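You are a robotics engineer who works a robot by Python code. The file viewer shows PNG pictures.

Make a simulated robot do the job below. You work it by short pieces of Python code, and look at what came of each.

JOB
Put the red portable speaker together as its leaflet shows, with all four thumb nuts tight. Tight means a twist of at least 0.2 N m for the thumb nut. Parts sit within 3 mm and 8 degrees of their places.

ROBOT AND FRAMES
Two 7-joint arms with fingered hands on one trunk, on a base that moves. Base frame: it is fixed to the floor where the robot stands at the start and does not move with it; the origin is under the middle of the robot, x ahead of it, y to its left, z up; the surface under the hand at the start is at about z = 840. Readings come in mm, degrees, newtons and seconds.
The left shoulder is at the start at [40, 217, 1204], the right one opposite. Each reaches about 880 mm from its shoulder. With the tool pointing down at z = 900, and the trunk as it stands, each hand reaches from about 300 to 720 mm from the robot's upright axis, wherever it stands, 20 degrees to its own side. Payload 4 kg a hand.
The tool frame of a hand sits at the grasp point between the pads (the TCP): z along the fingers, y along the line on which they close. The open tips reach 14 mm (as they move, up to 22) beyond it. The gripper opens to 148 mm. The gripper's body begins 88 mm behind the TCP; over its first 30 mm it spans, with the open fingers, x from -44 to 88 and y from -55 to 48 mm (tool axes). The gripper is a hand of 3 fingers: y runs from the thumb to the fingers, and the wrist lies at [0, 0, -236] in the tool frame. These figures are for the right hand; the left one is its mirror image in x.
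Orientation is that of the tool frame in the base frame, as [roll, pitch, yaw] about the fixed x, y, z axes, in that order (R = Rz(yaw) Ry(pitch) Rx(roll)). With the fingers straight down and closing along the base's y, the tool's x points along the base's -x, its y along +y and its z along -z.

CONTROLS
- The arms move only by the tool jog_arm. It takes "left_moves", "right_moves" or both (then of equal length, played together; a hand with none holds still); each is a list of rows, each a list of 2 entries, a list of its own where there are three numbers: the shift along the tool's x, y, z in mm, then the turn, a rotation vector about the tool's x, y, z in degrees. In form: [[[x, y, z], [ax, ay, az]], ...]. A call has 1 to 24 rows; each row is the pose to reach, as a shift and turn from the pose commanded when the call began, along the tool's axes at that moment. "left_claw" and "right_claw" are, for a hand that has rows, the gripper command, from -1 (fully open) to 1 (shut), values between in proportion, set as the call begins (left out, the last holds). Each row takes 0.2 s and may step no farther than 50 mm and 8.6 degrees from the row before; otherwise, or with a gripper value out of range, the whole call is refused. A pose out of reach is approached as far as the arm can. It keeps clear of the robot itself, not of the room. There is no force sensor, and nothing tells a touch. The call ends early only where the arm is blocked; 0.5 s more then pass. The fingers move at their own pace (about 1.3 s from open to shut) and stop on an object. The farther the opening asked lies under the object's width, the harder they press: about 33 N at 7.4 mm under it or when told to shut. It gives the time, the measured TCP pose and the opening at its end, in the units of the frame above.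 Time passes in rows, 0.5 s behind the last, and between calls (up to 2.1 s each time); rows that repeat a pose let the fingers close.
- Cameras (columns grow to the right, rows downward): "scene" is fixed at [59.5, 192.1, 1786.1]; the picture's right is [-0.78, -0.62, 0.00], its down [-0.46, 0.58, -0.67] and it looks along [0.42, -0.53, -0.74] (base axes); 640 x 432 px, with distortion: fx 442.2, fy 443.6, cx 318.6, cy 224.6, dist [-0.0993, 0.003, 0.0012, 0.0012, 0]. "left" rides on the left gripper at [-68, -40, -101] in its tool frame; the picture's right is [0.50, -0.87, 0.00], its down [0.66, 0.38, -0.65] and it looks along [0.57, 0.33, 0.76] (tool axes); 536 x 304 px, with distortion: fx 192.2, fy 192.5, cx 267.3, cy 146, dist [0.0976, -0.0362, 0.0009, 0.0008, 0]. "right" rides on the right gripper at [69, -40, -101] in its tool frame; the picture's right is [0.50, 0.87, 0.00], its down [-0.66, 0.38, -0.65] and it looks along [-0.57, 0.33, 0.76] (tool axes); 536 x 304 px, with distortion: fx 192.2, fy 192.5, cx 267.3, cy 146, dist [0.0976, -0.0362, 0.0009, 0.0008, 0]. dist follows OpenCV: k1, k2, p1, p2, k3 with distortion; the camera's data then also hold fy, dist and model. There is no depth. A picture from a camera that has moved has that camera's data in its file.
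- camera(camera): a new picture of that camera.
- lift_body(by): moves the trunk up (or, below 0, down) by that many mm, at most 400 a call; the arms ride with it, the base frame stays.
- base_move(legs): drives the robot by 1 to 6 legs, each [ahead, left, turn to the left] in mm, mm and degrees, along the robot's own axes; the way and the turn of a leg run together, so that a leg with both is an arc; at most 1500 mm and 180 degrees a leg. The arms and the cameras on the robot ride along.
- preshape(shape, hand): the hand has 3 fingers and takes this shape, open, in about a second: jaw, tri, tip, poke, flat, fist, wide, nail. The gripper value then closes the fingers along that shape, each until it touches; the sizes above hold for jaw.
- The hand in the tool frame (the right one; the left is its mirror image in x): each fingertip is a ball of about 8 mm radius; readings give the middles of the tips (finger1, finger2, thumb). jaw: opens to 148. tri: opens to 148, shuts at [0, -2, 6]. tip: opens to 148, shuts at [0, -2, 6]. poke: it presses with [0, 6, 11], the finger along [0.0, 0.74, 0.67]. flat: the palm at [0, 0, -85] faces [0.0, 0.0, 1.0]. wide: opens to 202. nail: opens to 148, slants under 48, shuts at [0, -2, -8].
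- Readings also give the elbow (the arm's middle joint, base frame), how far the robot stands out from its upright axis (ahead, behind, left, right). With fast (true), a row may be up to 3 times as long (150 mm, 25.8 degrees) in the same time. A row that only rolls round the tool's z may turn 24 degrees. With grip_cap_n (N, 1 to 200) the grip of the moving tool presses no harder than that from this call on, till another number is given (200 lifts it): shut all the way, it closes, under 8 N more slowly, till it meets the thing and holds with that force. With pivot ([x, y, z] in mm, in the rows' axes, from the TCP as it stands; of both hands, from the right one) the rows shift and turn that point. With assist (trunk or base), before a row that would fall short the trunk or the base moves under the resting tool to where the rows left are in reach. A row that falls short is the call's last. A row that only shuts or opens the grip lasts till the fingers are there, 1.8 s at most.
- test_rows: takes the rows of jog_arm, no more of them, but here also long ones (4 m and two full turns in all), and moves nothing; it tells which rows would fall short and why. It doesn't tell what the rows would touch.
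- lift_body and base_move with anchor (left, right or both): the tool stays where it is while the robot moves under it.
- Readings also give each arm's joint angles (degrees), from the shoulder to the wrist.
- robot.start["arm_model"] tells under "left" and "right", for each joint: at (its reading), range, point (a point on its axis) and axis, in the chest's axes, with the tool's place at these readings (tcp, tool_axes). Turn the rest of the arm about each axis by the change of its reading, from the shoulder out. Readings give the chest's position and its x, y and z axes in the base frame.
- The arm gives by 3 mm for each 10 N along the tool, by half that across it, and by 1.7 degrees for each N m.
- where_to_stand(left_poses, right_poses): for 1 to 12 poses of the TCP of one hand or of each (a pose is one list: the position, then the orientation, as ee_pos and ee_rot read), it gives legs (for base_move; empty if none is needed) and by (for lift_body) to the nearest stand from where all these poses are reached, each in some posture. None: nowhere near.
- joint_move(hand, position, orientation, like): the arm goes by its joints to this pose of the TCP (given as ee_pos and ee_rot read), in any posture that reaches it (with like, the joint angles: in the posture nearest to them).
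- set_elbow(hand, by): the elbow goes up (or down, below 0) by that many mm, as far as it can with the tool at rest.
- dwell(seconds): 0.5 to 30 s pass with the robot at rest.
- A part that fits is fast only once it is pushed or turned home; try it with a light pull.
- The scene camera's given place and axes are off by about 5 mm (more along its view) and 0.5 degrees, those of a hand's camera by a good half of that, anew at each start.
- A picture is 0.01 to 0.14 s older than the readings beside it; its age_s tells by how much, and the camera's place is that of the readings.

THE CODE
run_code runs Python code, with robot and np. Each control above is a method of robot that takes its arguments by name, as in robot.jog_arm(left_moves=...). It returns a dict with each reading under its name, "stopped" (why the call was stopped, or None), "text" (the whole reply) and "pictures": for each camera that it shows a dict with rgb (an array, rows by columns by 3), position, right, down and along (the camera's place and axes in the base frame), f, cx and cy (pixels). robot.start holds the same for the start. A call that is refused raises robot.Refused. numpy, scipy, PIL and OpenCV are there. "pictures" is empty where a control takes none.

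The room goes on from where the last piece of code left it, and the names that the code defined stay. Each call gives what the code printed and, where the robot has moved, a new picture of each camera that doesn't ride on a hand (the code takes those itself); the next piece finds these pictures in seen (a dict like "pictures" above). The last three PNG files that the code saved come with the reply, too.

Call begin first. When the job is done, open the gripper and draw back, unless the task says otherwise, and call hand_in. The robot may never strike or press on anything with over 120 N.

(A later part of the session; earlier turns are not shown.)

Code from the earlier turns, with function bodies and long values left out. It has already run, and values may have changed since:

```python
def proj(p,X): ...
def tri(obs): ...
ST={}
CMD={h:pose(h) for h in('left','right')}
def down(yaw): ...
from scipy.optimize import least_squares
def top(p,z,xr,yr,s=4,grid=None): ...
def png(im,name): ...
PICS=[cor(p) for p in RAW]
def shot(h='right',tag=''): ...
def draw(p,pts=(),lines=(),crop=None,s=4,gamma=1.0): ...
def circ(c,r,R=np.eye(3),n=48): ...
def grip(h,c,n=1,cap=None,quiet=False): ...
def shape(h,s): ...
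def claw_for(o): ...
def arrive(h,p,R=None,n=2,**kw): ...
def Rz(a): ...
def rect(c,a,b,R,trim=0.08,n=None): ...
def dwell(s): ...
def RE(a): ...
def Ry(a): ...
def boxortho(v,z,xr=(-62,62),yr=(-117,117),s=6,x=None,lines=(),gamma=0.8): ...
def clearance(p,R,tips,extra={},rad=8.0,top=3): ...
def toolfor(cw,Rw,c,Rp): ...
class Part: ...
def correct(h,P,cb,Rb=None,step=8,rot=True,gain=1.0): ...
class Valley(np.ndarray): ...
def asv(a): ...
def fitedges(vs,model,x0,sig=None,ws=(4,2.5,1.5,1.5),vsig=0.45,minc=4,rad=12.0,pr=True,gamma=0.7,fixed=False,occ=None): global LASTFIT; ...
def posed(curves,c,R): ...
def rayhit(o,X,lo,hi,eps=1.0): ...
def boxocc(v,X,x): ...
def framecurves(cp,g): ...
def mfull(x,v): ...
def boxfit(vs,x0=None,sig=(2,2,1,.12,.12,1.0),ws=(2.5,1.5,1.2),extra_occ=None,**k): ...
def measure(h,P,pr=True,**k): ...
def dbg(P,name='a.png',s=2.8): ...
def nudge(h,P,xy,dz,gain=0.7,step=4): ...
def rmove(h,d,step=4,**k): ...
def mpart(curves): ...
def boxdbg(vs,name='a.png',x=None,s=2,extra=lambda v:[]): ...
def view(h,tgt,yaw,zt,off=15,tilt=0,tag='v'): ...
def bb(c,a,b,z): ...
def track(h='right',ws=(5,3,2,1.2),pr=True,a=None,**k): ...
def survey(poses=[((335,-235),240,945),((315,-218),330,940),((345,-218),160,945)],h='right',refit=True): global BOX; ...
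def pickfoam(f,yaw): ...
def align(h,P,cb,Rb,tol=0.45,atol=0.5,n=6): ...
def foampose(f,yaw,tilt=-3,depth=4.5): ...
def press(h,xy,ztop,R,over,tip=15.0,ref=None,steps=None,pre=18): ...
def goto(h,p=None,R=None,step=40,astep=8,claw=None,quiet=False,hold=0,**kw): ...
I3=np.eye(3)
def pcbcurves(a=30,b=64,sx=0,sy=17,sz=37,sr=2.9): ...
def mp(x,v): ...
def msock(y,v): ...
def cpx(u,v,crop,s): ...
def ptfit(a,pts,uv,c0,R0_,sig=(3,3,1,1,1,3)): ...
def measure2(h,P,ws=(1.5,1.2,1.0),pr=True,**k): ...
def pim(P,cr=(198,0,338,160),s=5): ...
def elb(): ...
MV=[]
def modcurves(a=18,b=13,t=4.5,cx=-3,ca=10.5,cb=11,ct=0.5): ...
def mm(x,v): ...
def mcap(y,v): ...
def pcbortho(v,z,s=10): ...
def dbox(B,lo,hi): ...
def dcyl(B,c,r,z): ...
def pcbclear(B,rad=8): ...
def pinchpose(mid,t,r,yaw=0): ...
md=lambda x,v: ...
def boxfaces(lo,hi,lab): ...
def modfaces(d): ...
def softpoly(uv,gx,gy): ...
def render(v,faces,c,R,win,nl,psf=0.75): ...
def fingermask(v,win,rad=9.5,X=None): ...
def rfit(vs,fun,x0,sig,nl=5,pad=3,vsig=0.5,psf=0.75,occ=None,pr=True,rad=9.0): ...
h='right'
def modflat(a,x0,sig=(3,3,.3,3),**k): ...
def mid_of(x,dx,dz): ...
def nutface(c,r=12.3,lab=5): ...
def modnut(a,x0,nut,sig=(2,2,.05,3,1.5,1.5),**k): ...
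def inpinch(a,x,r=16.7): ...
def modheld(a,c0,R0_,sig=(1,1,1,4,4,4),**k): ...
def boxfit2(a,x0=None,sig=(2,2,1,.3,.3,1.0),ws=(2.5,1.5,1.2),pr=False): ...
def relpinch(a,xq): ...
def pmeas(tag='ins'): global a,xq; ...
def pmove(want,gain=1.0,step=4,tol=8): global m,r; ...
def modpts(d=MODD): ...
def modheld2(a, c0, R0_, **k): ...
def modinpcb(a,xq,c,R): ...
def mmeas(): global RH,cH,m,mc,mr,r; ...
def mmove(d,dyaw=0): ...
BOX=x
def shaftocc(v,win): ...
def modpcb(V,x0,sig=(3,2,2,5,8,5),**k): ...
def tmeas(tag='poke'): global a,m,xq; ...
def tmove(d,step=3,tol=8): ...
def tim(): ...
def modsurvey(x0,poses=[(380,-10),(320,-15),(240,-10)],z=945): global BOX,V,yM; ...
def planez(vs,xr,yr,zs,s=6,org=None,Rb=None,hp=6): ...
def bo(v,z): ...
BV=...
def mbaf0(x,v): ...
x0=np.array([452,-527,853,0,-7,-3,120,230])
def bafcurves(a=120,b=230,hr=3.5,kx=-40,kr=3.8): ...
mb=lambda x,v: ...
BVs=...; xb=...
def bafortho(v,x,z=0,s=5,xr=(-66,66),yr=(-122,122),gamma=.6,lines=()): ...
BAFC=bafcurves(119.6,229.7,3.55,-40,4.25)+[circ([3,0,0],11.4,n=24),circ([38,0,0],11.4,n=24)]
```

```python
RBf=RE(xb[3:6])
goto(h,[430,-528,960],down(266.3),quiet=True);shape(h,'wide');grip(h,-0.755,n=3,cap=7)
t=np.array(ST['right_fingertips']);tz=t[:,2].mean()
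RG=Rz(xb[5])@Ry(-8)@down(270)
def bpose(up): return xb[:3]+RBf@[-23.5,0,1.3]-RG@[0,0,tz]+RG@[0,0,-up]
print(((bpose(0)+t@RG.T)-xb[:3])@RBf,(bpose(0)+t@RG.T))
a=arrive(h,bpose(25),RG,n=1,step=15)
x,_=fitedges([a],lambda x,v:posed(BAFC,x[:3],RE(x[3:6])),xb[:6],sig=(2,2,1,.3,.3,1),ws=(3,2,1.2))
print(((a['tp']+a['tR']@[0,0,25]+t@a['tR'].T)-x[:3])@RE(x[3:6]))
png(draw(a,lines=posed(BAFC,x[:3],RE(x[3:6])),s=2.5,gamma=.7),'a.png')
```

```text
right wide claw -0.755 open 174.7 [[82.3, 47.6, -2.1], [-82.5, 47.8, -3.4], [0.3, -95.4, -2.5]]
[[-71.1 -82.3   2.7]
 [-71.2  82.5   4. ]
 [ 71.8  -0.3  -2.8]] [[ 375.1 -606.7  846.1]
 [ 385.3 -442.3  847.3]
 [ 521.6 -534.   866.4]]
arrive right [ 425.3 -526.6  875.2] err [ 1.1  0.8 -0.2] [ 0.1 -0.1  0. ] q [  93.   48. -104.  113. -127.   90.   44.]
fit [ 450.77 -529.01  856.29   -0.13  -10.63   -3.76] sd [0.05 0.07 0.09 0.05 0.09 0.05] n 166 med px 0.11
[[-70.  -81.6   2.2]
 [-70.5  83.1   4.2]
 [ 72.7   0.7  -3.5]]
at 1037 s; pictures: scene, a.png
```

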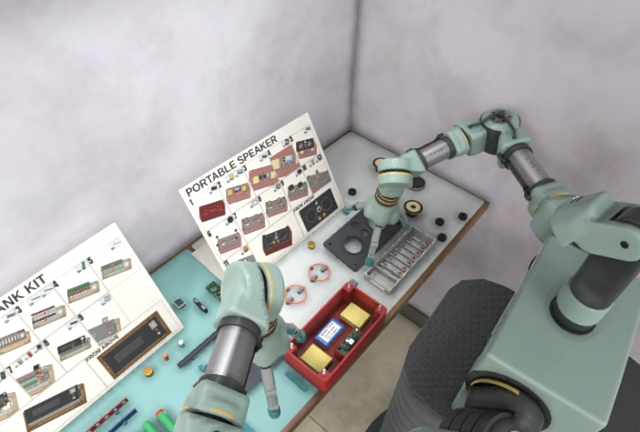

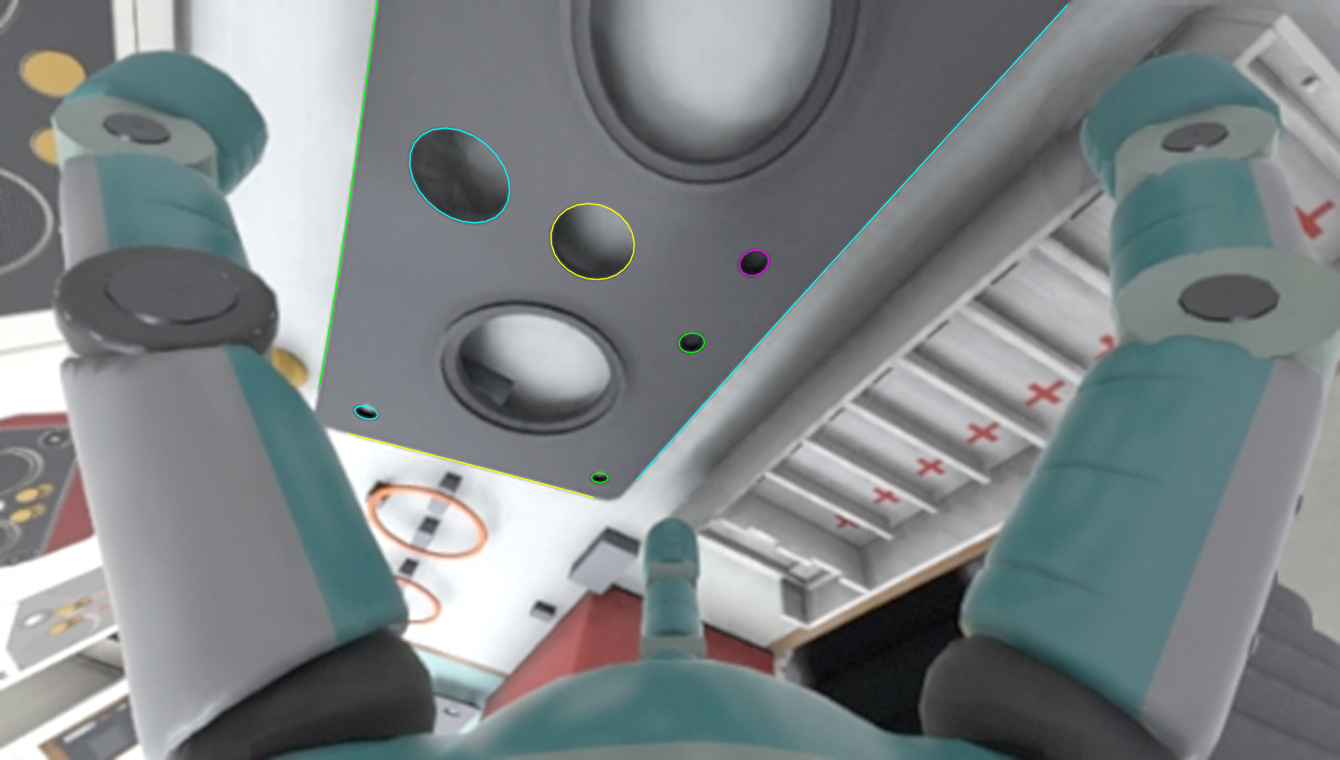

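```python
for up in (12,5,2,0.3):
    goto(h,bpose(up)+[-0.6,0,0],step=5,quiet=True);a=shot(h)
    x,_=fitedges([a],lambda x,v:posed(BAFC,x[:3],RE(x[3:6])),xb[:6],sig=(2,2,1,.3,.3,1),ws=(3,2,1.2),pr=False)
    print(up,'lag',a['tp']-CMD[h][0],((a['tp']+a['tips']@a['tR'].T-x[:3])@RE(x[3:6])).round(1).tolist(),x[:3]-xb[:3])
png(draw(a,s=2.5,gamma=.7),'a.png')
```

```text
12 lag [0.3 1.5 0.2] [[-70.6, -82.7, 15.9], [-71.2, 85.8, 16.7], [73.0, 1.3, 9.5]] [0.2 0.1 0.1]
5 lag [0.2 0.3 0.5] [[-71.1, -83.5, 8.9], [-71.6, 85.0, 9.6], [72.6, 0.5, 2.7]] [ 0.3 -0.3  0.4]
2 lag [-0.1 -0.  -0. ] [[-71.6, -82.9, 5.4], [-72.0, 85.6, 6.3], [72.1, 1.1, -0.7]] [ 0.2 -1.2  0.3]
0.3 lag [-0.5  0.3 -0.1] [[-71.5, -83.2, 3.7], [-73.2, 84.9, 5.8], [72.2, 0.7, -2.5]] [-0.3 -0.5  0.2]
at 1040 s; pictures: scene, a.png
```

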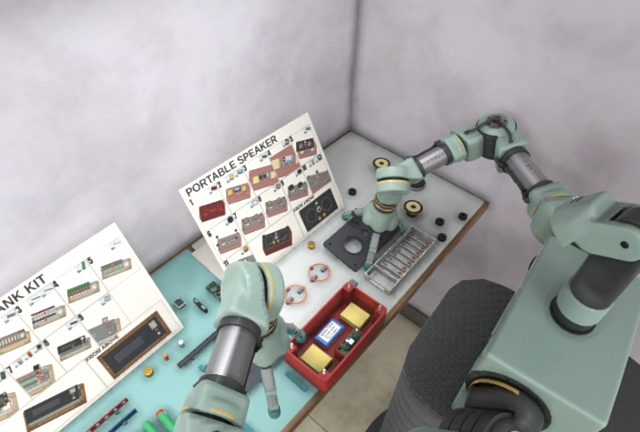

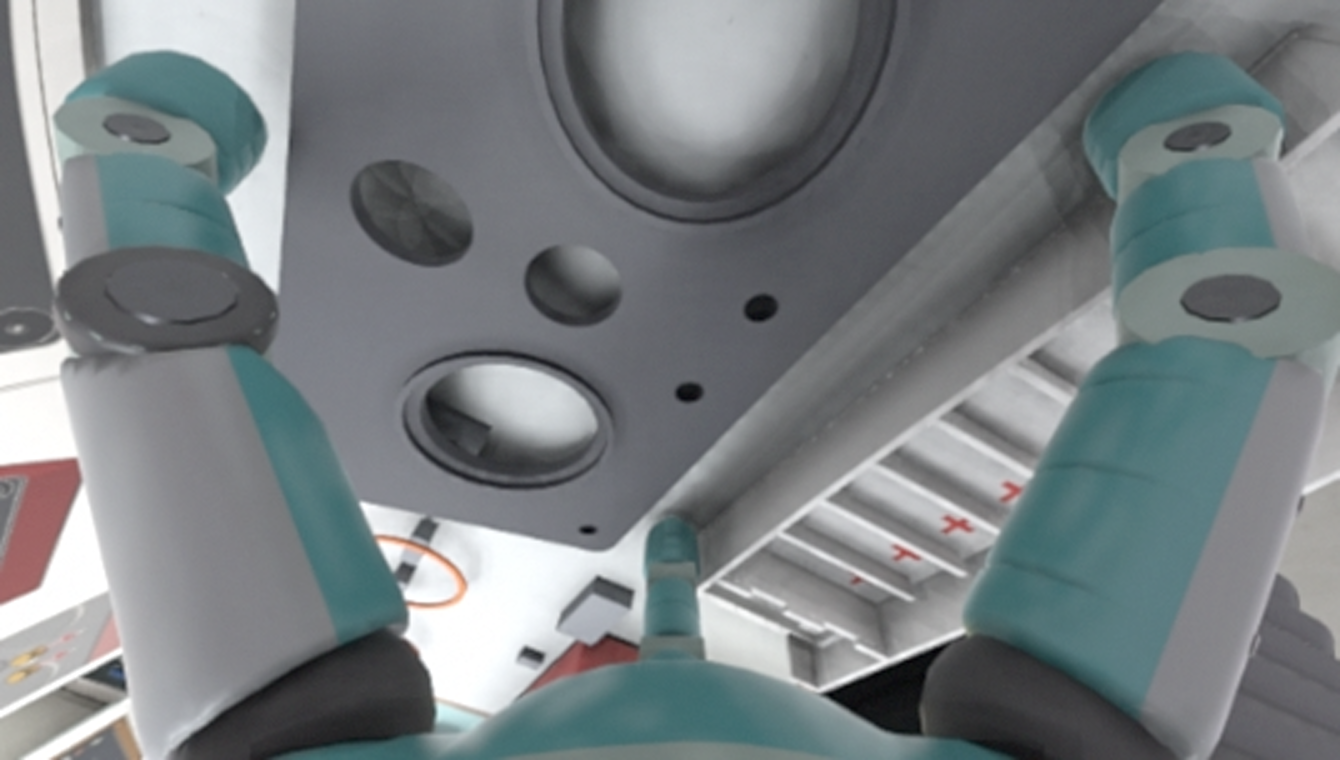

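```python
def bafmeas(x0,pr=True):
    a=shot(h,'baf');x,_=fitedges([a],lambda x,v:posed(BAFC,x[:3],RE(x[3:6])),x0[:6],sig=(3,3,2,2,2,2),ws=(4,2.5,1.5,1.2),pr=False)
    if pr: print('lag',a['tp']-CMD[h][0],'tips',((a['tp']+a['tips']@a['tR'].T-x[:3])@RE(x[3:6])).round(1).tolist(),'baffle',x,'open',a['opening'])
    return a,x
goto(h,bpose(-1.5)+[-0.3,0,0],step=3,quiet=True);a,x=bafmeas(xb)
grip(h,-0.5,n=4,cap=7);a,x=bafmeas(x)
grip(h,-0.5,n=3,cap=16);a,x=bafmeas(x)
png(draw(a,lines=posed(BAFC,x[:3],RE(x[3:6])),s=2.5,gamma=.7),'a.png')
```

```text
lag [0.3 0.4 0.1] tips [[-71.7, -83.6, 3.8], [-72.9, 85.2, 4.6], [72.6, 1.2, -4.1]] baffle [ 451.  -529.8  856.1   -0.1  -10.6   -3.7] open 177.2
right wide claw -0.5 open 164.9 [[78.3, 46.2, 0.1], [-78.1, 46.6, 1.1], [0.2, -85.9, 3.1]]
lag [-0.5  0.5  4.7] tips [[-68.9, -77.8, 1.4], [-72.1, 78.5, 2.6], [61.4, 2.7, -7.5]] baffle [ 450.8 -530.4  858.1   -0.4  -10.4   -4.6] open 164.9
right wide claw -0.5 open 147.1 [[71.5, 45.1, 2.7], [-70.6, 46.2, 4.0], [0.5, -85.0, 4.0]]
lag [-1.6  1.9  6.3] tips [[-69.8, -69.3, -0.5], [-72.2, 72.8, 1.3], [59.4, 3.0, -8.3]] baffle [ 450.8 -530.2  859.1   -1.   -10.4   -4.2] open 147.1
at 1043 s; pictures: scene, a.png
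```

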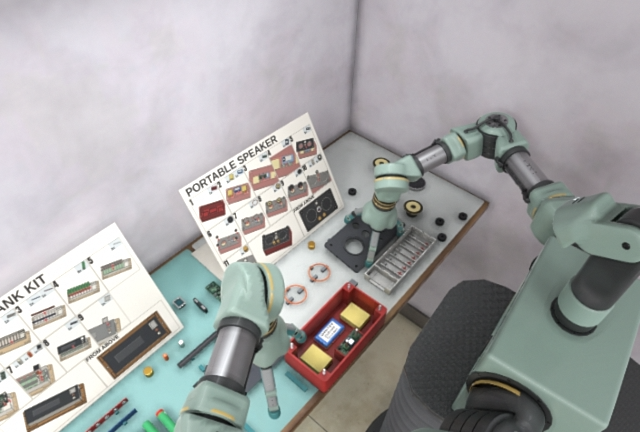

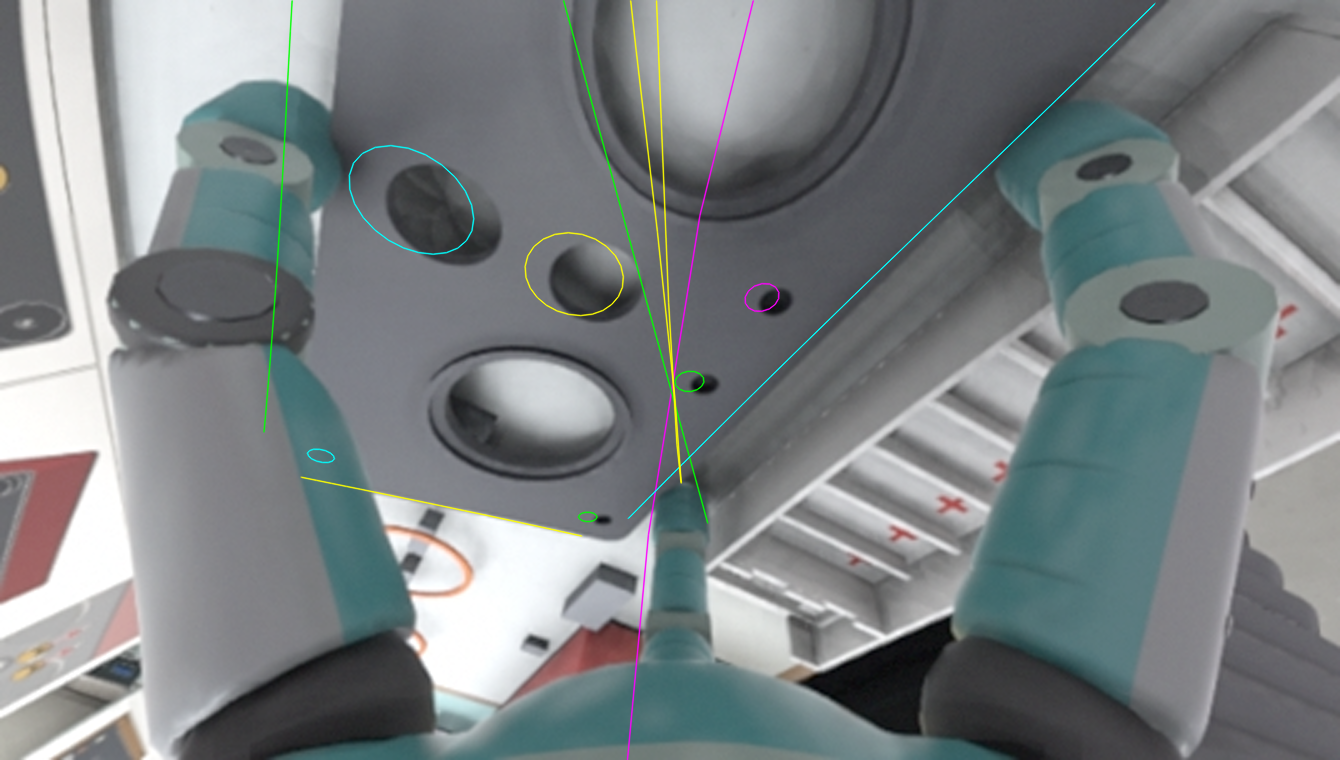

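```python
goto(h,CMD[h][0]+[0,0,6],step=3,quiet=True)
a,x=bafmeas([443.5,-530,856,0,-10,-4])
goto(h,CMD[h][0]+[0,0,8],step=3,quiet=True)
a,x=bafmeas(x+[0,0,8,0,0,0]);print(a['tips'].tolist())
dwell(3);a,x=bafmeas(x)
def bdraw(a,x,s=2.5): return draw(a,lines=[c for c in posed(BAFC,x[:3],RE(x[3:6])) if (((c-a['position'])@a['along'])>25).all()],s=s,gamma=.7)
png(bdraw(a,x),'a.png')
```

```text
lag [-0.6 -0.   2.3] tips [[-62.3, -69.9, 5.9], [-63.0, 70.1, 4.5], [67.5, 1.8, -2.4]] baffle [ 446.3 -529.2  854.8    0.8  -11.5   -4.3] open 150.4
lag [ 1.   0.9 -0.2] tips [[-57.3, -71.4, 3.2], [-61.7, 68.9, -2.8], [66.0, 2.3, -2.2]] baffle [ 446.3 -528.5  860.8    2.7   -9.1   -5.1] open 147.6
[[70.7, 41.8, 5.5], [-69.8, 42.7, 5.9], [-0.1, -83.3, 5.0]]
lag [ 0.5  1.  -0.4] tips [[-54.5, -75.9, 11.7], [-63.0, 67.2, 2.3], [66.4, 2.4, -1.8]] baffle [ 446.  -526.3  857.5    4.7  -11.5   -7. ] open 148.7
at 1048 s; pictures: scene, a.png
```

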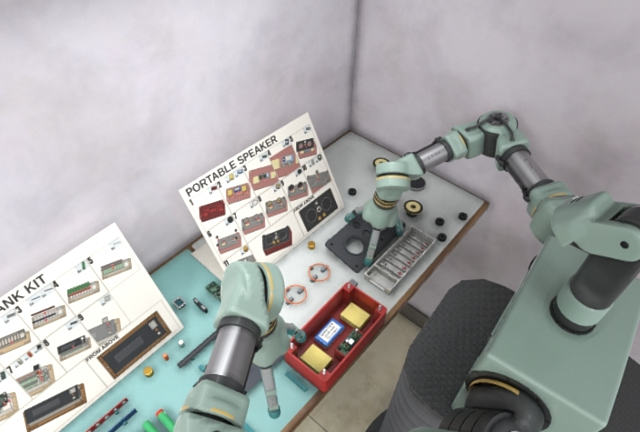

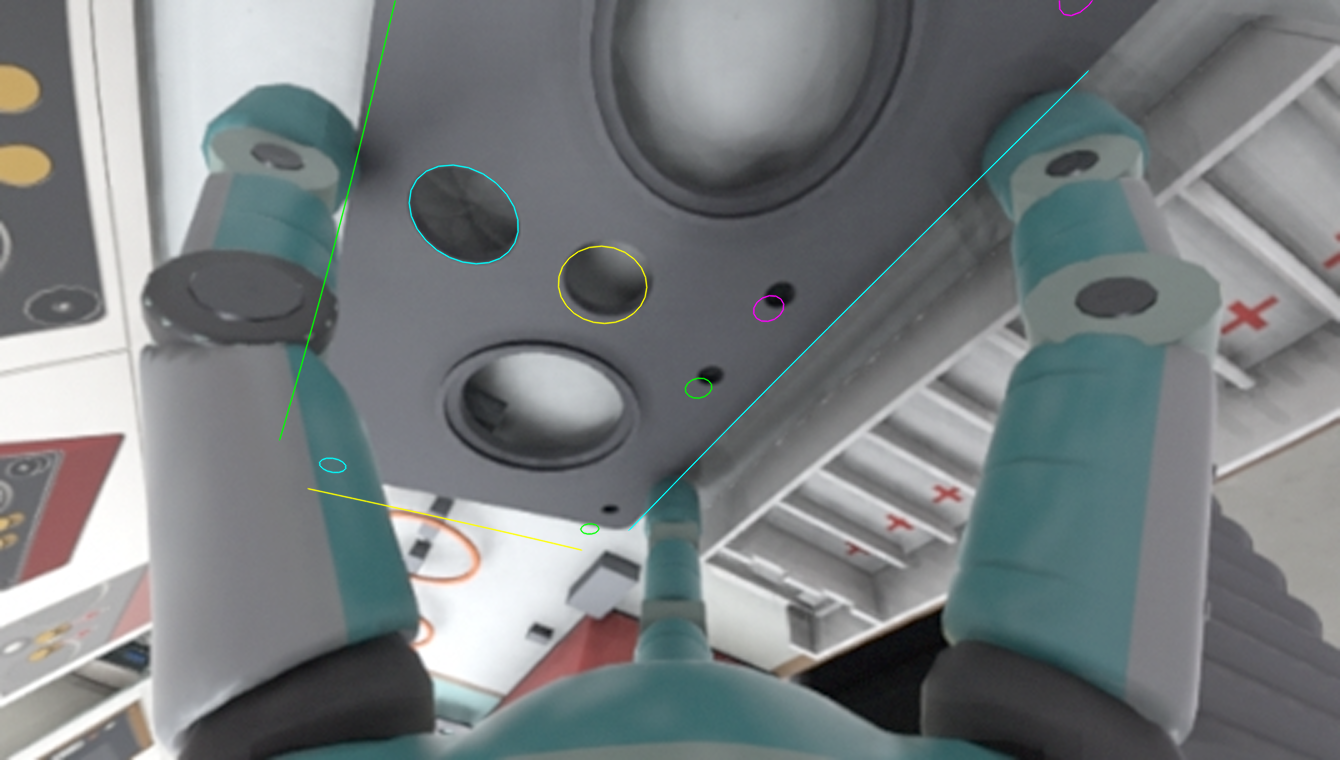

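```python
def ptfitw(a,pts,uv,x0,sig=(10,10,10,5,5,5)):
    f=lambda x: np.r_[((proj(a,x[:3]+np.array(pts,float)@RE(x[3:6]).T)-uv)/0.4).ravel(),(x-x0)/sig]
    r=least_squares(f,x0);print('res',(r.fun[:2*len(pts)]*.4).round(1));return r.x
uv=np.array([cpx(u,v,(0,0),2.5) for u,v in [(463,214),(603,283),(780,294),(710,376),(610,509)]])
x=ptfitw(a,[[38,0,0],[3,0,0],[-40,-17,0],[-40,17,0],[-45,100,0]],uv,np.array([444,-530,856,0,-10,-4.]));print(x)
a,x=bafmeas(x);png(bdraw(a,x),'a.png')
```

```text
res [-0.5  0.6  0.9 -1.5 -0.4  0.6 -0.1  0.1  0.1  0.1]
[ 446.1 -529.5  858.7   -0.7  -11.3   -3.2]
lag [ 0.5  1.  -0.4] tips [[-58.4, -70.1, 6.7], [-58.6, 73.6, 7.6], [66.6, 1.7, -3.9]] baffle [ 445.4 -529.4  858.2   -0.1  -12.7   -3.6] open 148.7
at 1048 s; pictures: a.png
```

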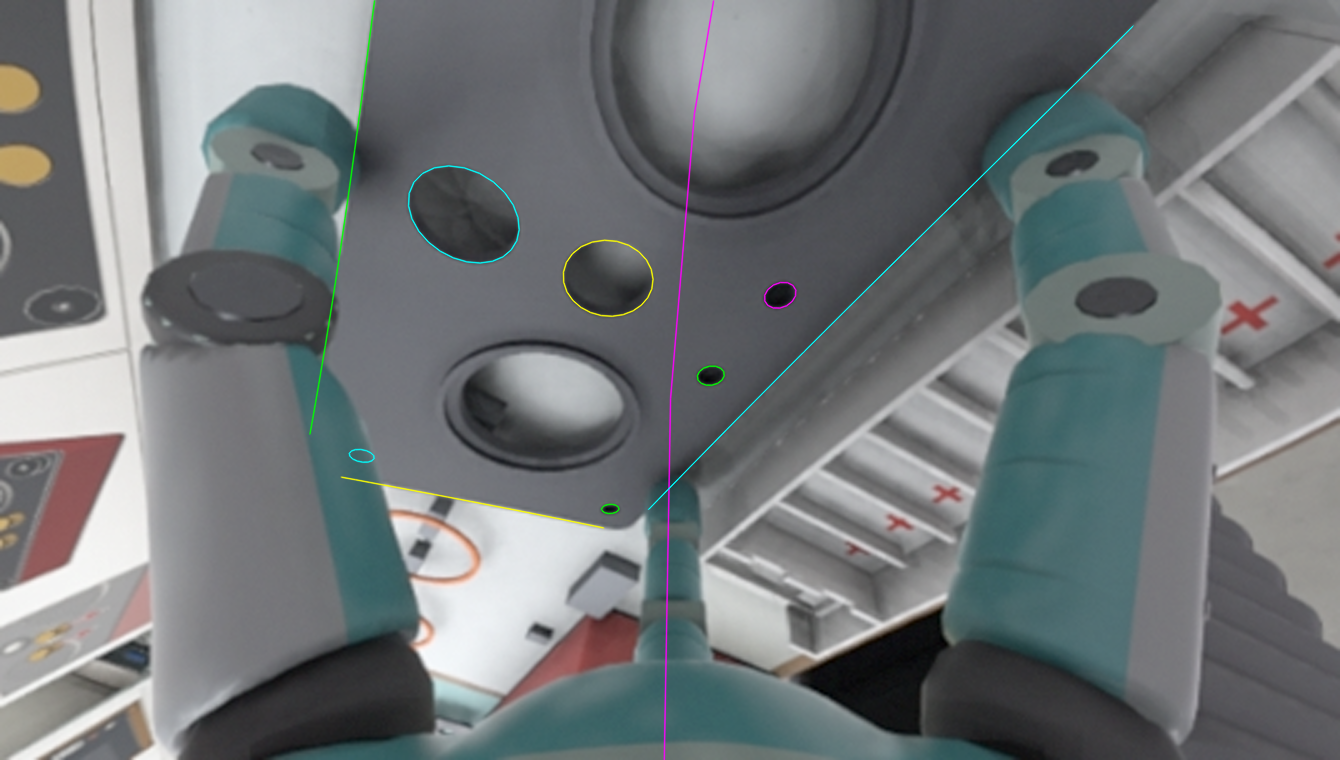

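```python
goto(h,CMD[h][0]+[0,0,-4.5],step=2,quiet=True)
grip(h,-0.755,n=4,cap=7)
goto(h,CMD[h][0]+[0,0,8],step=4,quiet=True)
a,x=bafmeas([445.4,-529.4,856.8,0,-11.3,-3.6]);png(bdraw(a,x),'a.png')
```

```text
right wide claw -0.755 open 177.3 [[84.3, 47.8, -3.3], [-82.3, 48.2, -3.2], [-0.3, -97.4, -3.7]]
lag [ 0.5  0.6 -1.3] tips [[-63.7, -81.2, 17.3], [-64.2, 83.7, 17.8], [81.4, 1.7, 13.2]] baffle [ 446.  -529.6  855.6   -0.2   -9.9   -3.5] open 178.2
at 1052 s; pictures: scene, a.png
```

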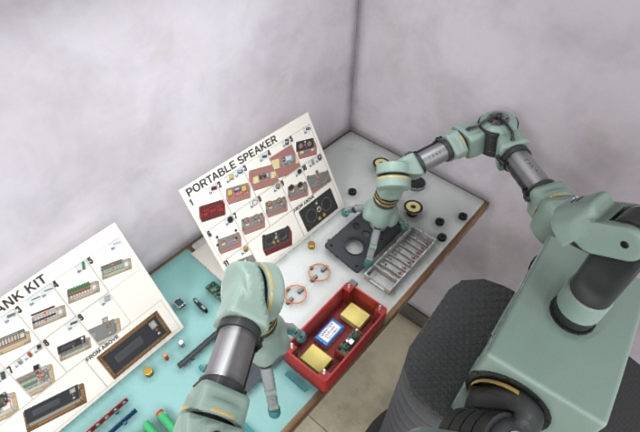

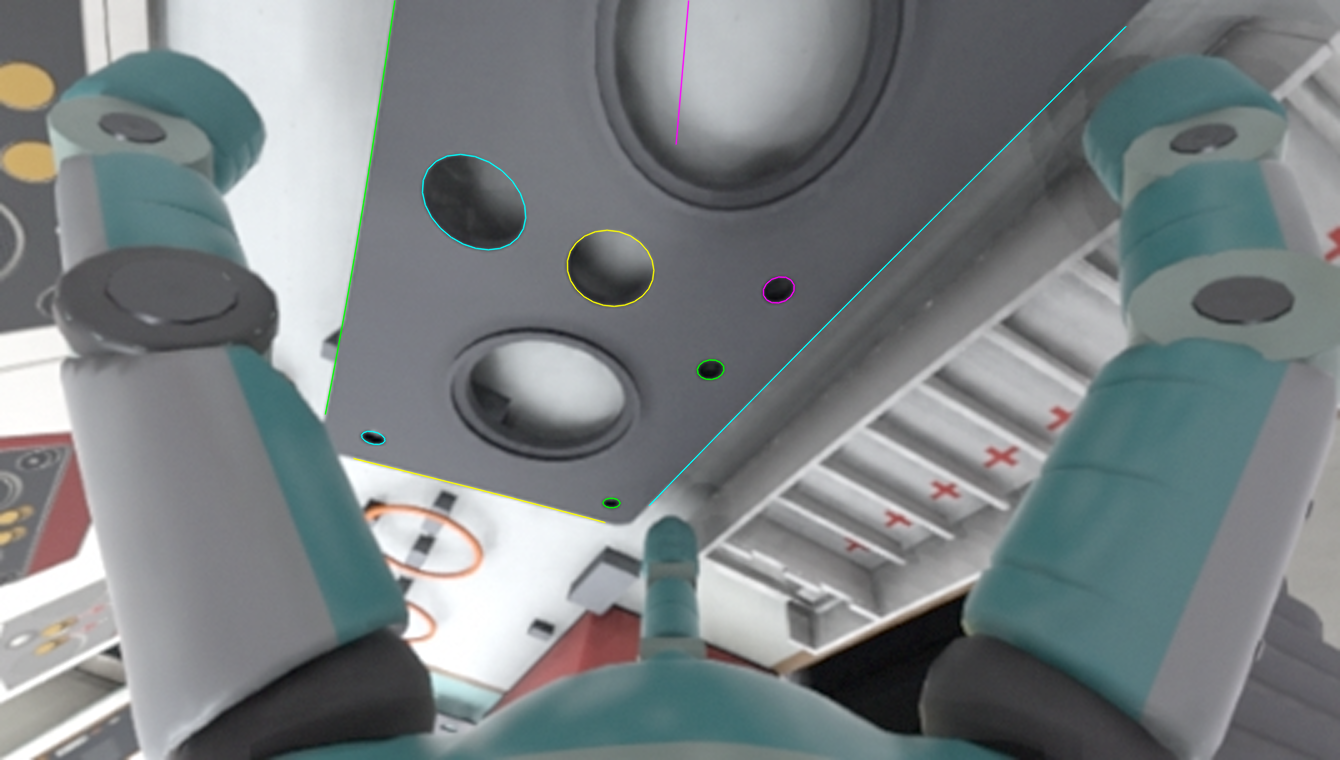

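```python
xb=x.copy();RBf=RE(xb[3:6])
goto(h,CMD[h][0]+[0,0,45],step=15,quiet=True);shape(h,'jaw');grip(h,claw_for(88),n=3,cap=20)
RD=Rz(xb[5])@Ry(-20)@down(270);MID=np.array([0,26,6.])
def dpose(xx,zz): return xb[:3]+RBf@[xx,0,zz]-RD@MID
a=arrive(h,dpose(2,22),RD,n=1,step=15);a,x=bafmeas(xb)
goto(h,dpose(3,-2.5),step=5,quiet=True);a,x=bafmeas(xb);png(bdraw(a,x),'a.png')
```

```text
right jaw claw -0.189 open 87.7 [[45.2, 26.6, 6.3], [-45.2, 26.1, 5.8], [0.2, -52.0, 5.7]]
arrive right [ 467.4 -530.7  891.7] err [ 0.9  0.1 -0.5] [ 0.1 -0.1  0.1] q [  93.   49. -102.  115. -138.   87.   49.]
lag [ 0.9  0.1 -0.5] tips [[2.3, -45.2, 21.4], [2.6, 45.2, 22.4], [79.5, -0.1, 36.4]] baffle [ 446.1 -529.5  854.9   -0.1   -9.7   -3.6] open 87.9
lag [-1.5 -2.1 -0.2] tips [[1.8, -47.4, -3.0], [2.2, 43.0, -2.0], [79.0, -2.5, 11.8]] baffle [ 445.3 -529.6  855.4   -0.2   -9.8   -3.5] open 87.9
at 1059 s; pictures: scene, a.png
```

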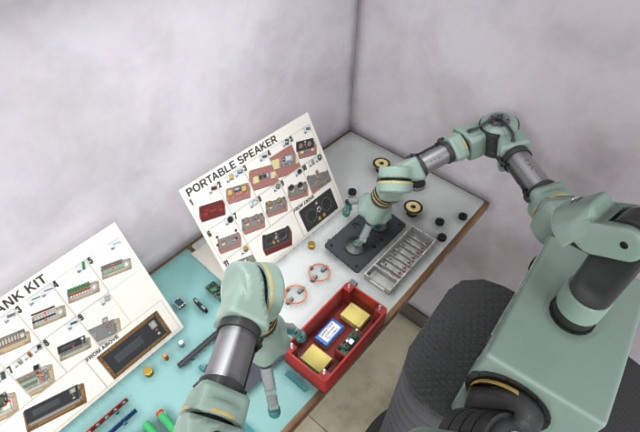

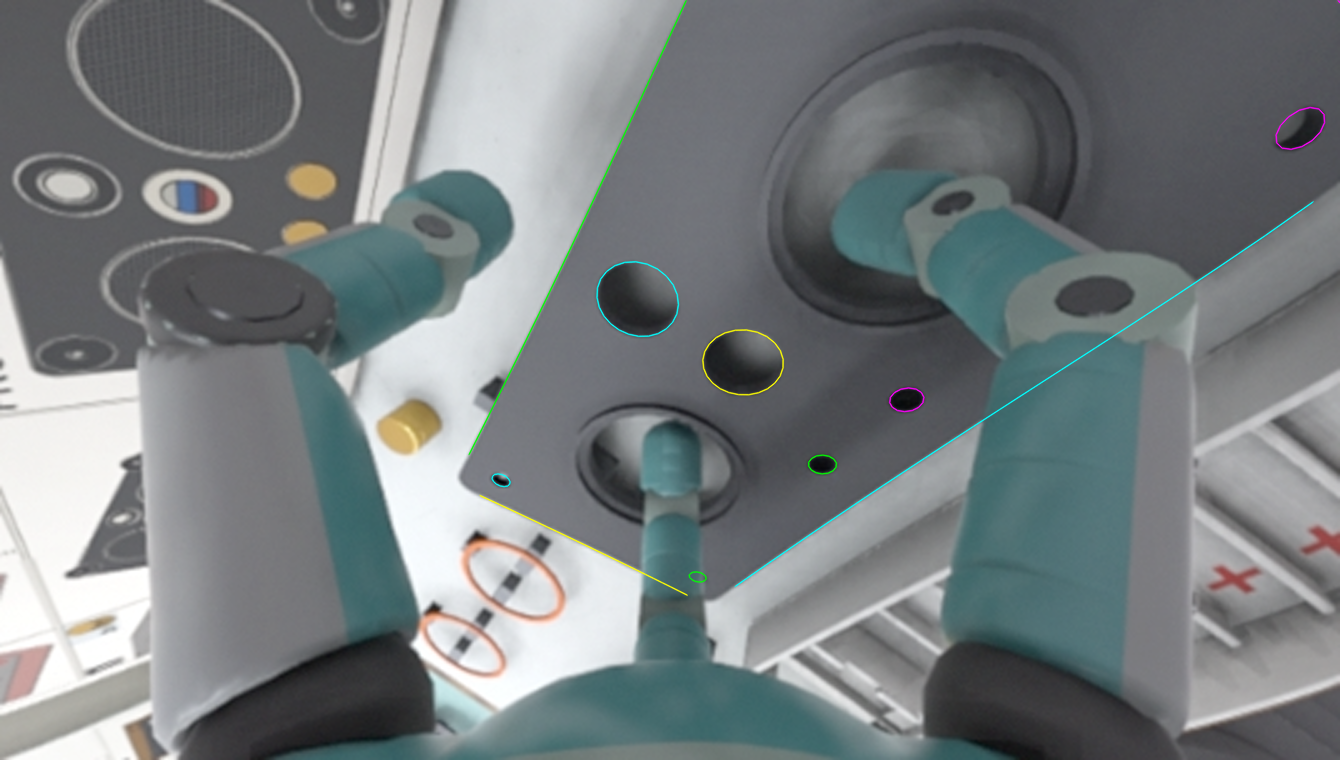

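```python
for d in ([12,1,0.5],[6,0,0],[5,0,0],[5,0,0]):
    goto(h,CMD[h][0]+Rz(xb[5])@np.array(d,float),step=2.5,quiet=True)
    x0=x.copy();x0[:3]+=Rz(xb[5])@[d[0] if d[0]<10 else 0,0,0];a,x=bafmeas(x0)
png(bdraw(a,x),'a.png')
```

```text
lag [ 0.  -1.1  0.5] tips [[15.0, -45.4, -4.8], [15.3, 45.0, -3.7], [92.2, -0.4, 10.0]] baffle [ 445.6 -529.5  856.    -0.2   -9.9   -3.5] open 88.2
lag [-0.7 -1.6 -0.7] tips [[16.4, -45.6, -5.7], [17.3, 46.6, -6.2], [93.9, 0.7, 7.8]] baffle [ 449.  -530.3  856.1   -0.1  -10.3   -4.2] open 89.8
lag [-0.8 -0.7  0.3] tips [[17.6, -45.1, -7.2], [16.3, 45.6, -6.5], [93.0, 2.5, 5.9]] baffle [ 454.6 -530.4  858.     0.   -11.    -4.9] open 88.6
lag [ 0.4 -1.1  0.1] tips [[16.6, -44.6, -6.6], [15.4, 45.8, -6.0], [92.1, 1.2, 10.4]] baffle [ 461.  -531.2  858.7   -0.1   -7.7   -4.1] open 88.0
at 1063 s; pictures: scene, a.png
```

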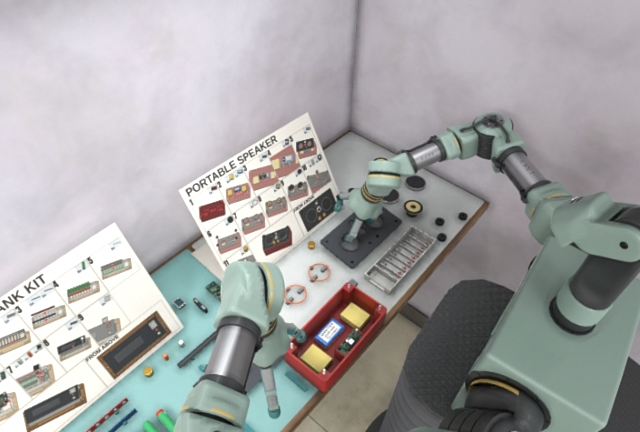

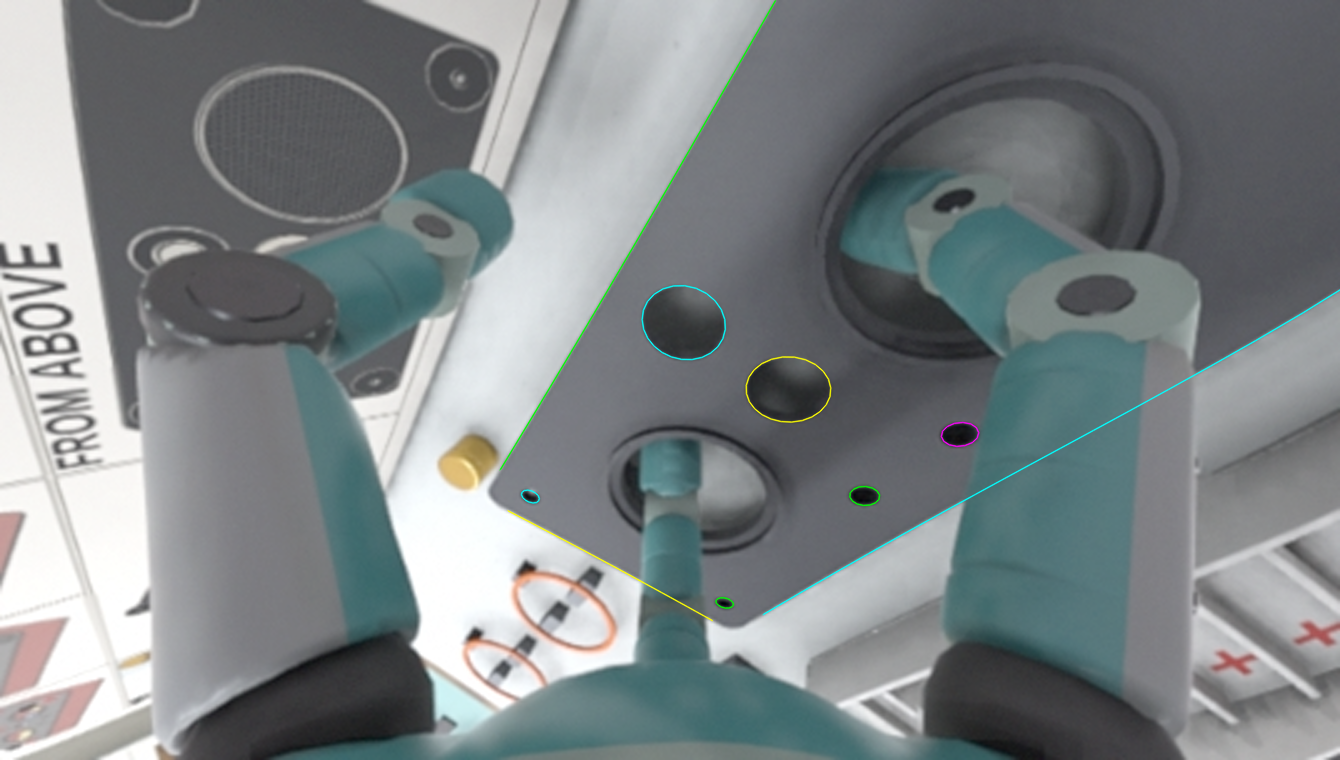

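```python
goto(h,CMD[h][0]+Rz(xb[5])@[-9,0,0],step=2,quiet=True)
a=shot(h);png(draw(a,s=2.5,gamma=.7),'b.png')
best=None
for pit in (0,-4,-8,-11):
    xx,_=fitedges([a],lambda x,v:posed(BAFC,x[:3],RE(x[3:6])),[461,-531,858.3,0,pit,-4.1],sig=(3,3,2,2,2,2),ws=(4,2.5,1.5,1.2));print(LASTFIT['n'])
    if best is None or LASTFIT['n']/LASTFIT['med']>best[0]: best=(LASTFIT['n']/LASTFIT['med'],xx)
x=best[1];png(bdraw(a,x),'a.png')
```

```text
fit [ 461.86 -530.77  856.67   -0.19   -0.05   -4.08] sd [0.05 0.07 0.09 0.06 0.11 0.05] n 141 med px 0.10
141
fit [ 461.85 -530.77  856.67   -0.19   -0.07   -4.08] sd [0.05 0.07 0.09 0.06 0.11 0.05] n 141 med px 0.10
141
fit [ 461.85 -530.77  856.68   -0.2    -0.09   -4.08] sd [0.05 0.07 0.09 0.06 0.11 0.05] n 142 med px 0.10
142
fit [ 461.45 -529.83  854.47    2.96   -5.16   -3.58] sd [0.06 0.13 0.19 0.14 0.25 0.08] n 71 med px 0.17
71
at 1065 s; pictures: scene, b.png, a.png
```

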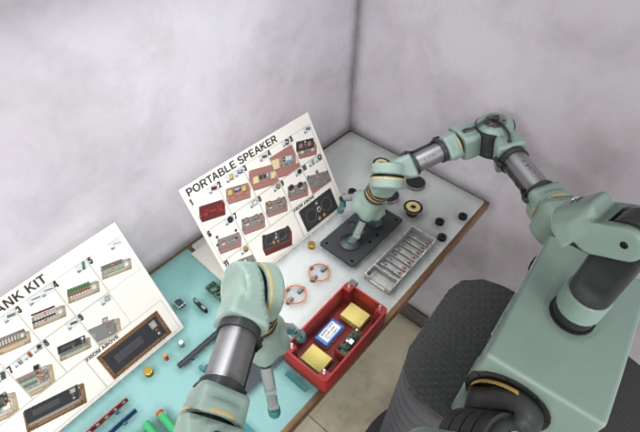

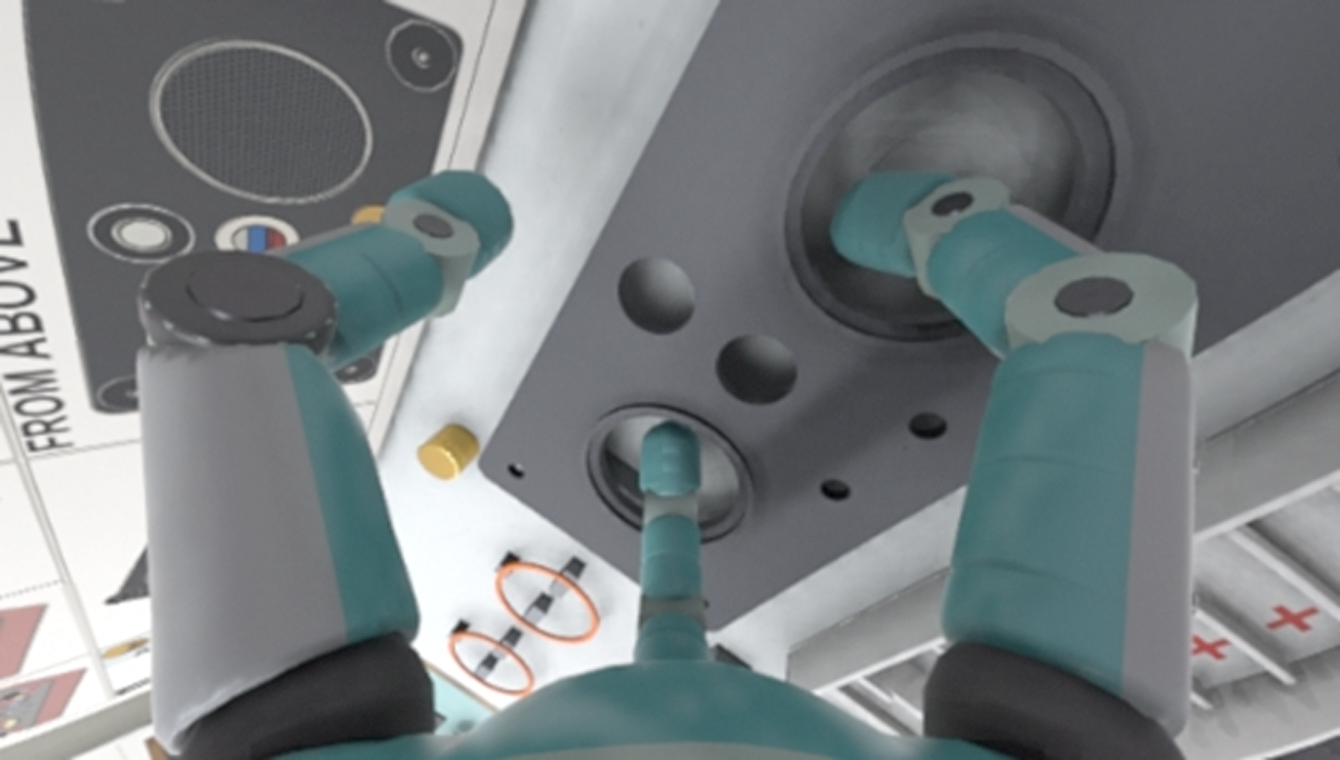

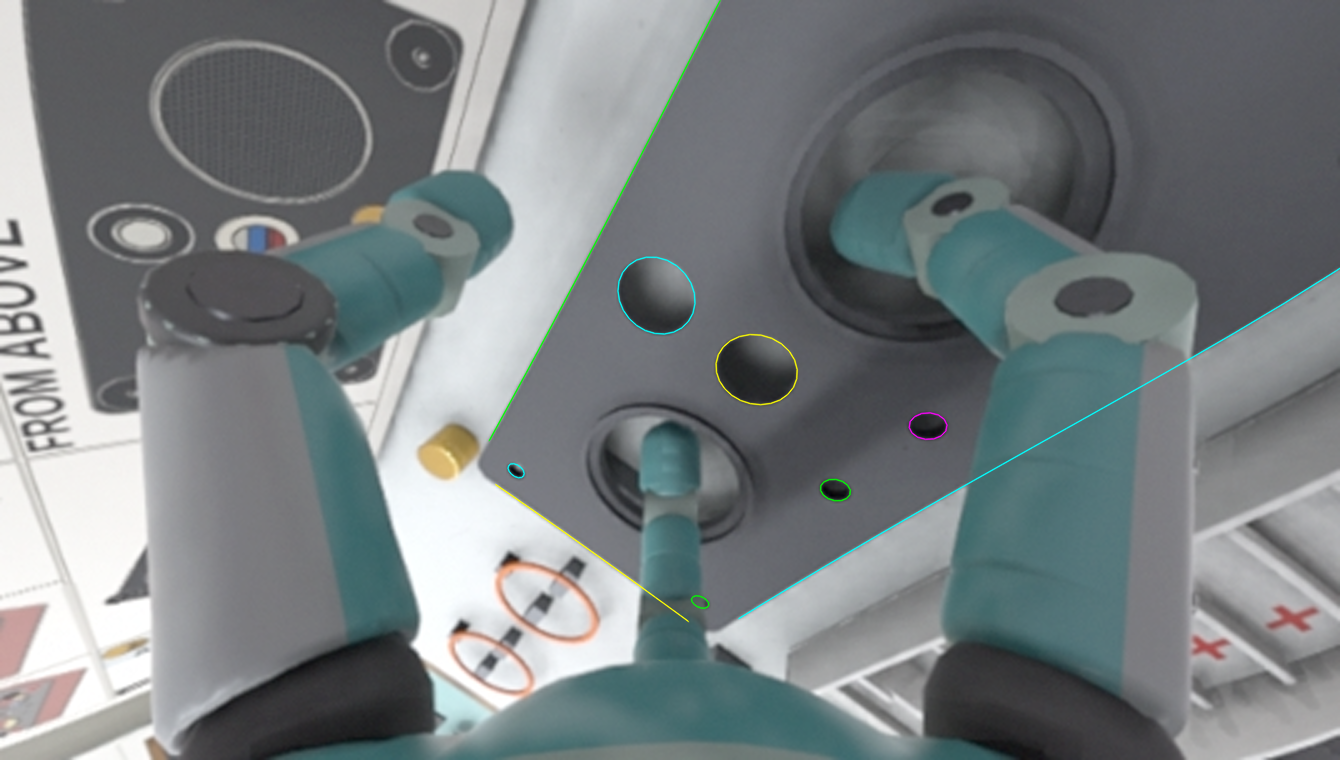

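```python
xb=x.copy();RBf=Rz(xb[5])
goto(h,CMD[h][0]+[-2,0,25],step=6,quiet=True);RG=down(270+xb[5])
goto(h,xb[:3]+RBf@[-30,0,70],RG,step=20,quiet=True);shape(h,'wide');grip(h,-0.78,n=3,cap=7)
def bpose(up): return xb[:3]+RBf@[-23.3,0,-1.7+up]
a=arrive(h,bpose(18),RG,n=1,step=15);a,x=bafmeas(xb)
e=(a['tp']-x[:3])@RBf-[-23.3,0,-1.7]
goto(h,CMD[h][0]-RBf@e,step=5,quiet=True);a,x=bafmeas(xb);png(bdraw(a,x),'a.png')
```

```text
right wide claw -0.78 open 179.6 [[84.7, 49.0, -5.3], [-84.6, 48.8, -4.3], [-0.2, -98.1, -5.1]]
arrive right [ 438.3 -529.2  872.9] err [-0.3 -0.1 -0.1] [-0.   0.1 -0. ] q [  93.   44. -103.  102. -118.   94.   33.]
lag [-0.3 -0.1 -0.1] tips [[-71.8, -84.8, 20.8], [-73.3, 84.4, 19.7], [75.2, 0.4, 20.0]] baffle [ 461.2 -530.9  857.6   -0.1   -0.1   -4.2] open 179.7
lag [ 0.6 -0.8  1.6] tips [[-71.0, -86.2, 5.0], [-72.4, 83.0, 3.9], [76.0, -1.1, 4.1]] baffle [ 461.1 -530.2  858.    -0.2   -0.1   -4.2] open 179.7
at 1073 s; pictures: scene, a.png
```

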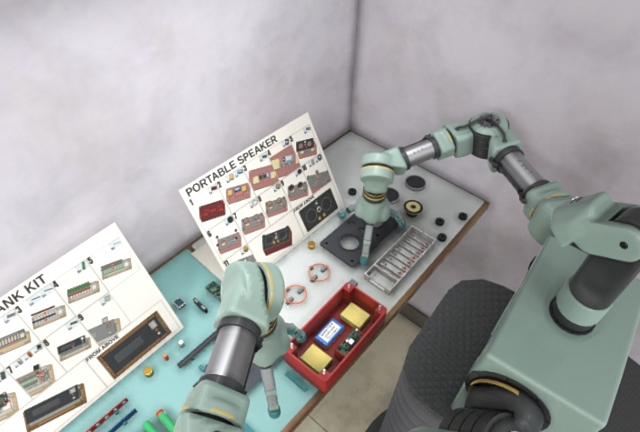

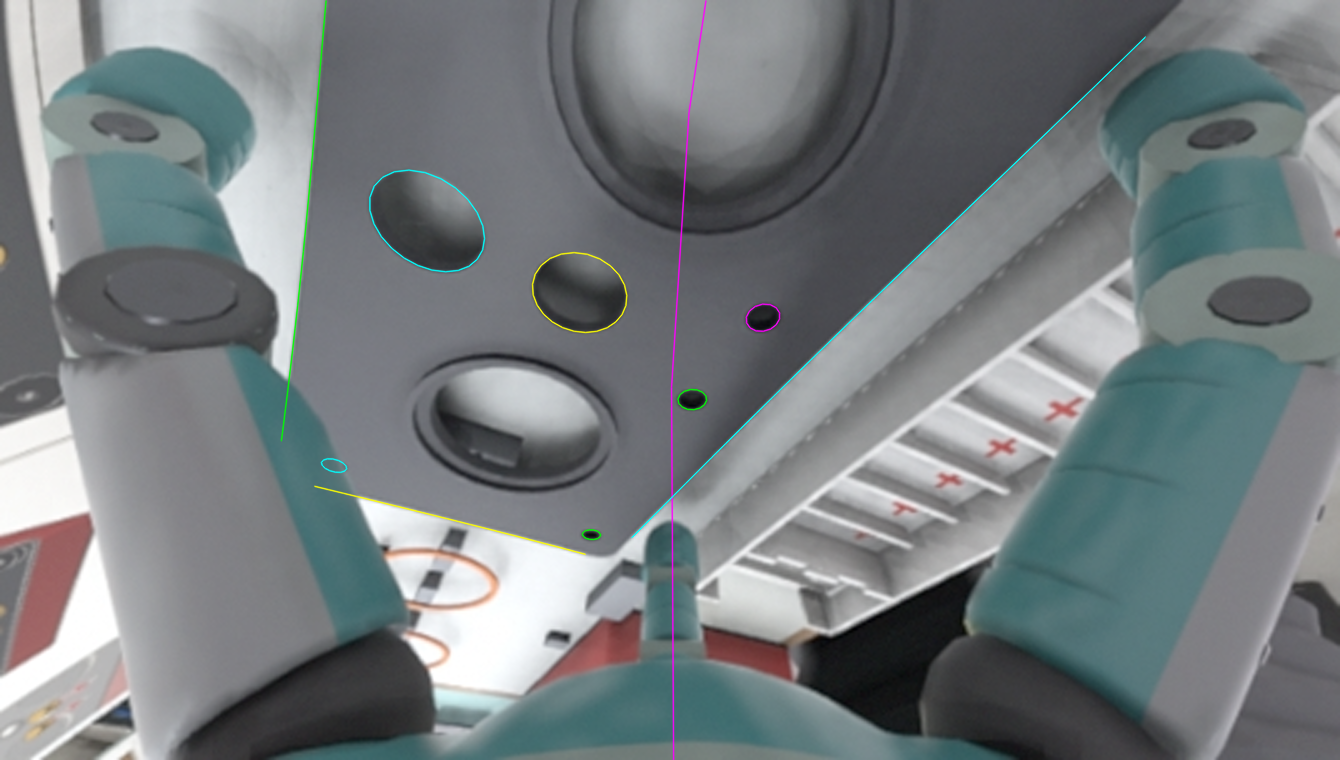

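```python
goto(h,CMD[h][0]+RBf@[-0.6,0.8,-2.5],step=3,quiet=True);a,x=bafmeas(x)
grip(h,-0.55,n=4,cap=7);a,x=bafmeas(x)
grip(h,-0.55,n=3,cap=14);a,x=bafmeas(x)
goto(h,CMD[h][0]+[0,0,6],step=3,quiet=True);a,x=bafmeas(x+[0,0,5,0,0,0])
dwell(3);a,x=bafmeas(x);png(bdraw(a,x),'a.png')
```

```text
lag [ 0.4 -0.5  0.9] tips [[-72.3, -85.1, 2.7], [-73.8, 84.1, 1.6], [74.6, 0.1, 1.8]] baffle [ 461.6 -530.3  857.2   -0.2   -0.1   -4.2] open 179.7
right wide claw -0.55 open 152.7 [[71.6, 44.1, 5.0], [-70.4, 44.4, 4.7], [0.3, -90.2, 2.2]]
lag [ 0.7 -1.3  2.7] tips [[-66.8, -71.8, -6.4], [-67.4, 70.2, -5.9], [67.4, -0.3, -3.6]] baffle [ 461.3 -531.2  857.5   -0.1   -0.1   -4.2] open 152.7
right wide claw -0.55 open 151.6 [[71.6, 44.1, 5.0], [-73.0, 43.4, 4.3], [0.3, -90.2, 2.2]]
lag [ 0.9 -1.4  2.8] tips [[-66.7, -71.8, -6.2], [-66.3, 72.8, -5.4], [67.5, -0.2, -3.4]] baffle [ 461.3 -531.3  857.5   -0.1   -0.1   -4.2] open 151.6
lag [ 1.  -1.4  0.7] tips [[-66.7, -71.7, -5.4], [-66.1, 72.9, -4.5], [66.7, -0.2, -3.1]] baffle [ 461.4 -531.2  860.    -0.2    0.4   -4. ] open 151.0
lag [ 0.8 -1.1  0.8] tips [[-66.7, -71.7, -5.4], [-66.1, 72.9, -4.5], [66.7, -0.3, -3.1]] baffle [ 461.2 -530.8  860.2   -0.2    0.5   -4. ] open 151.0
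at 1080 s; pictures: scene, a.png
```

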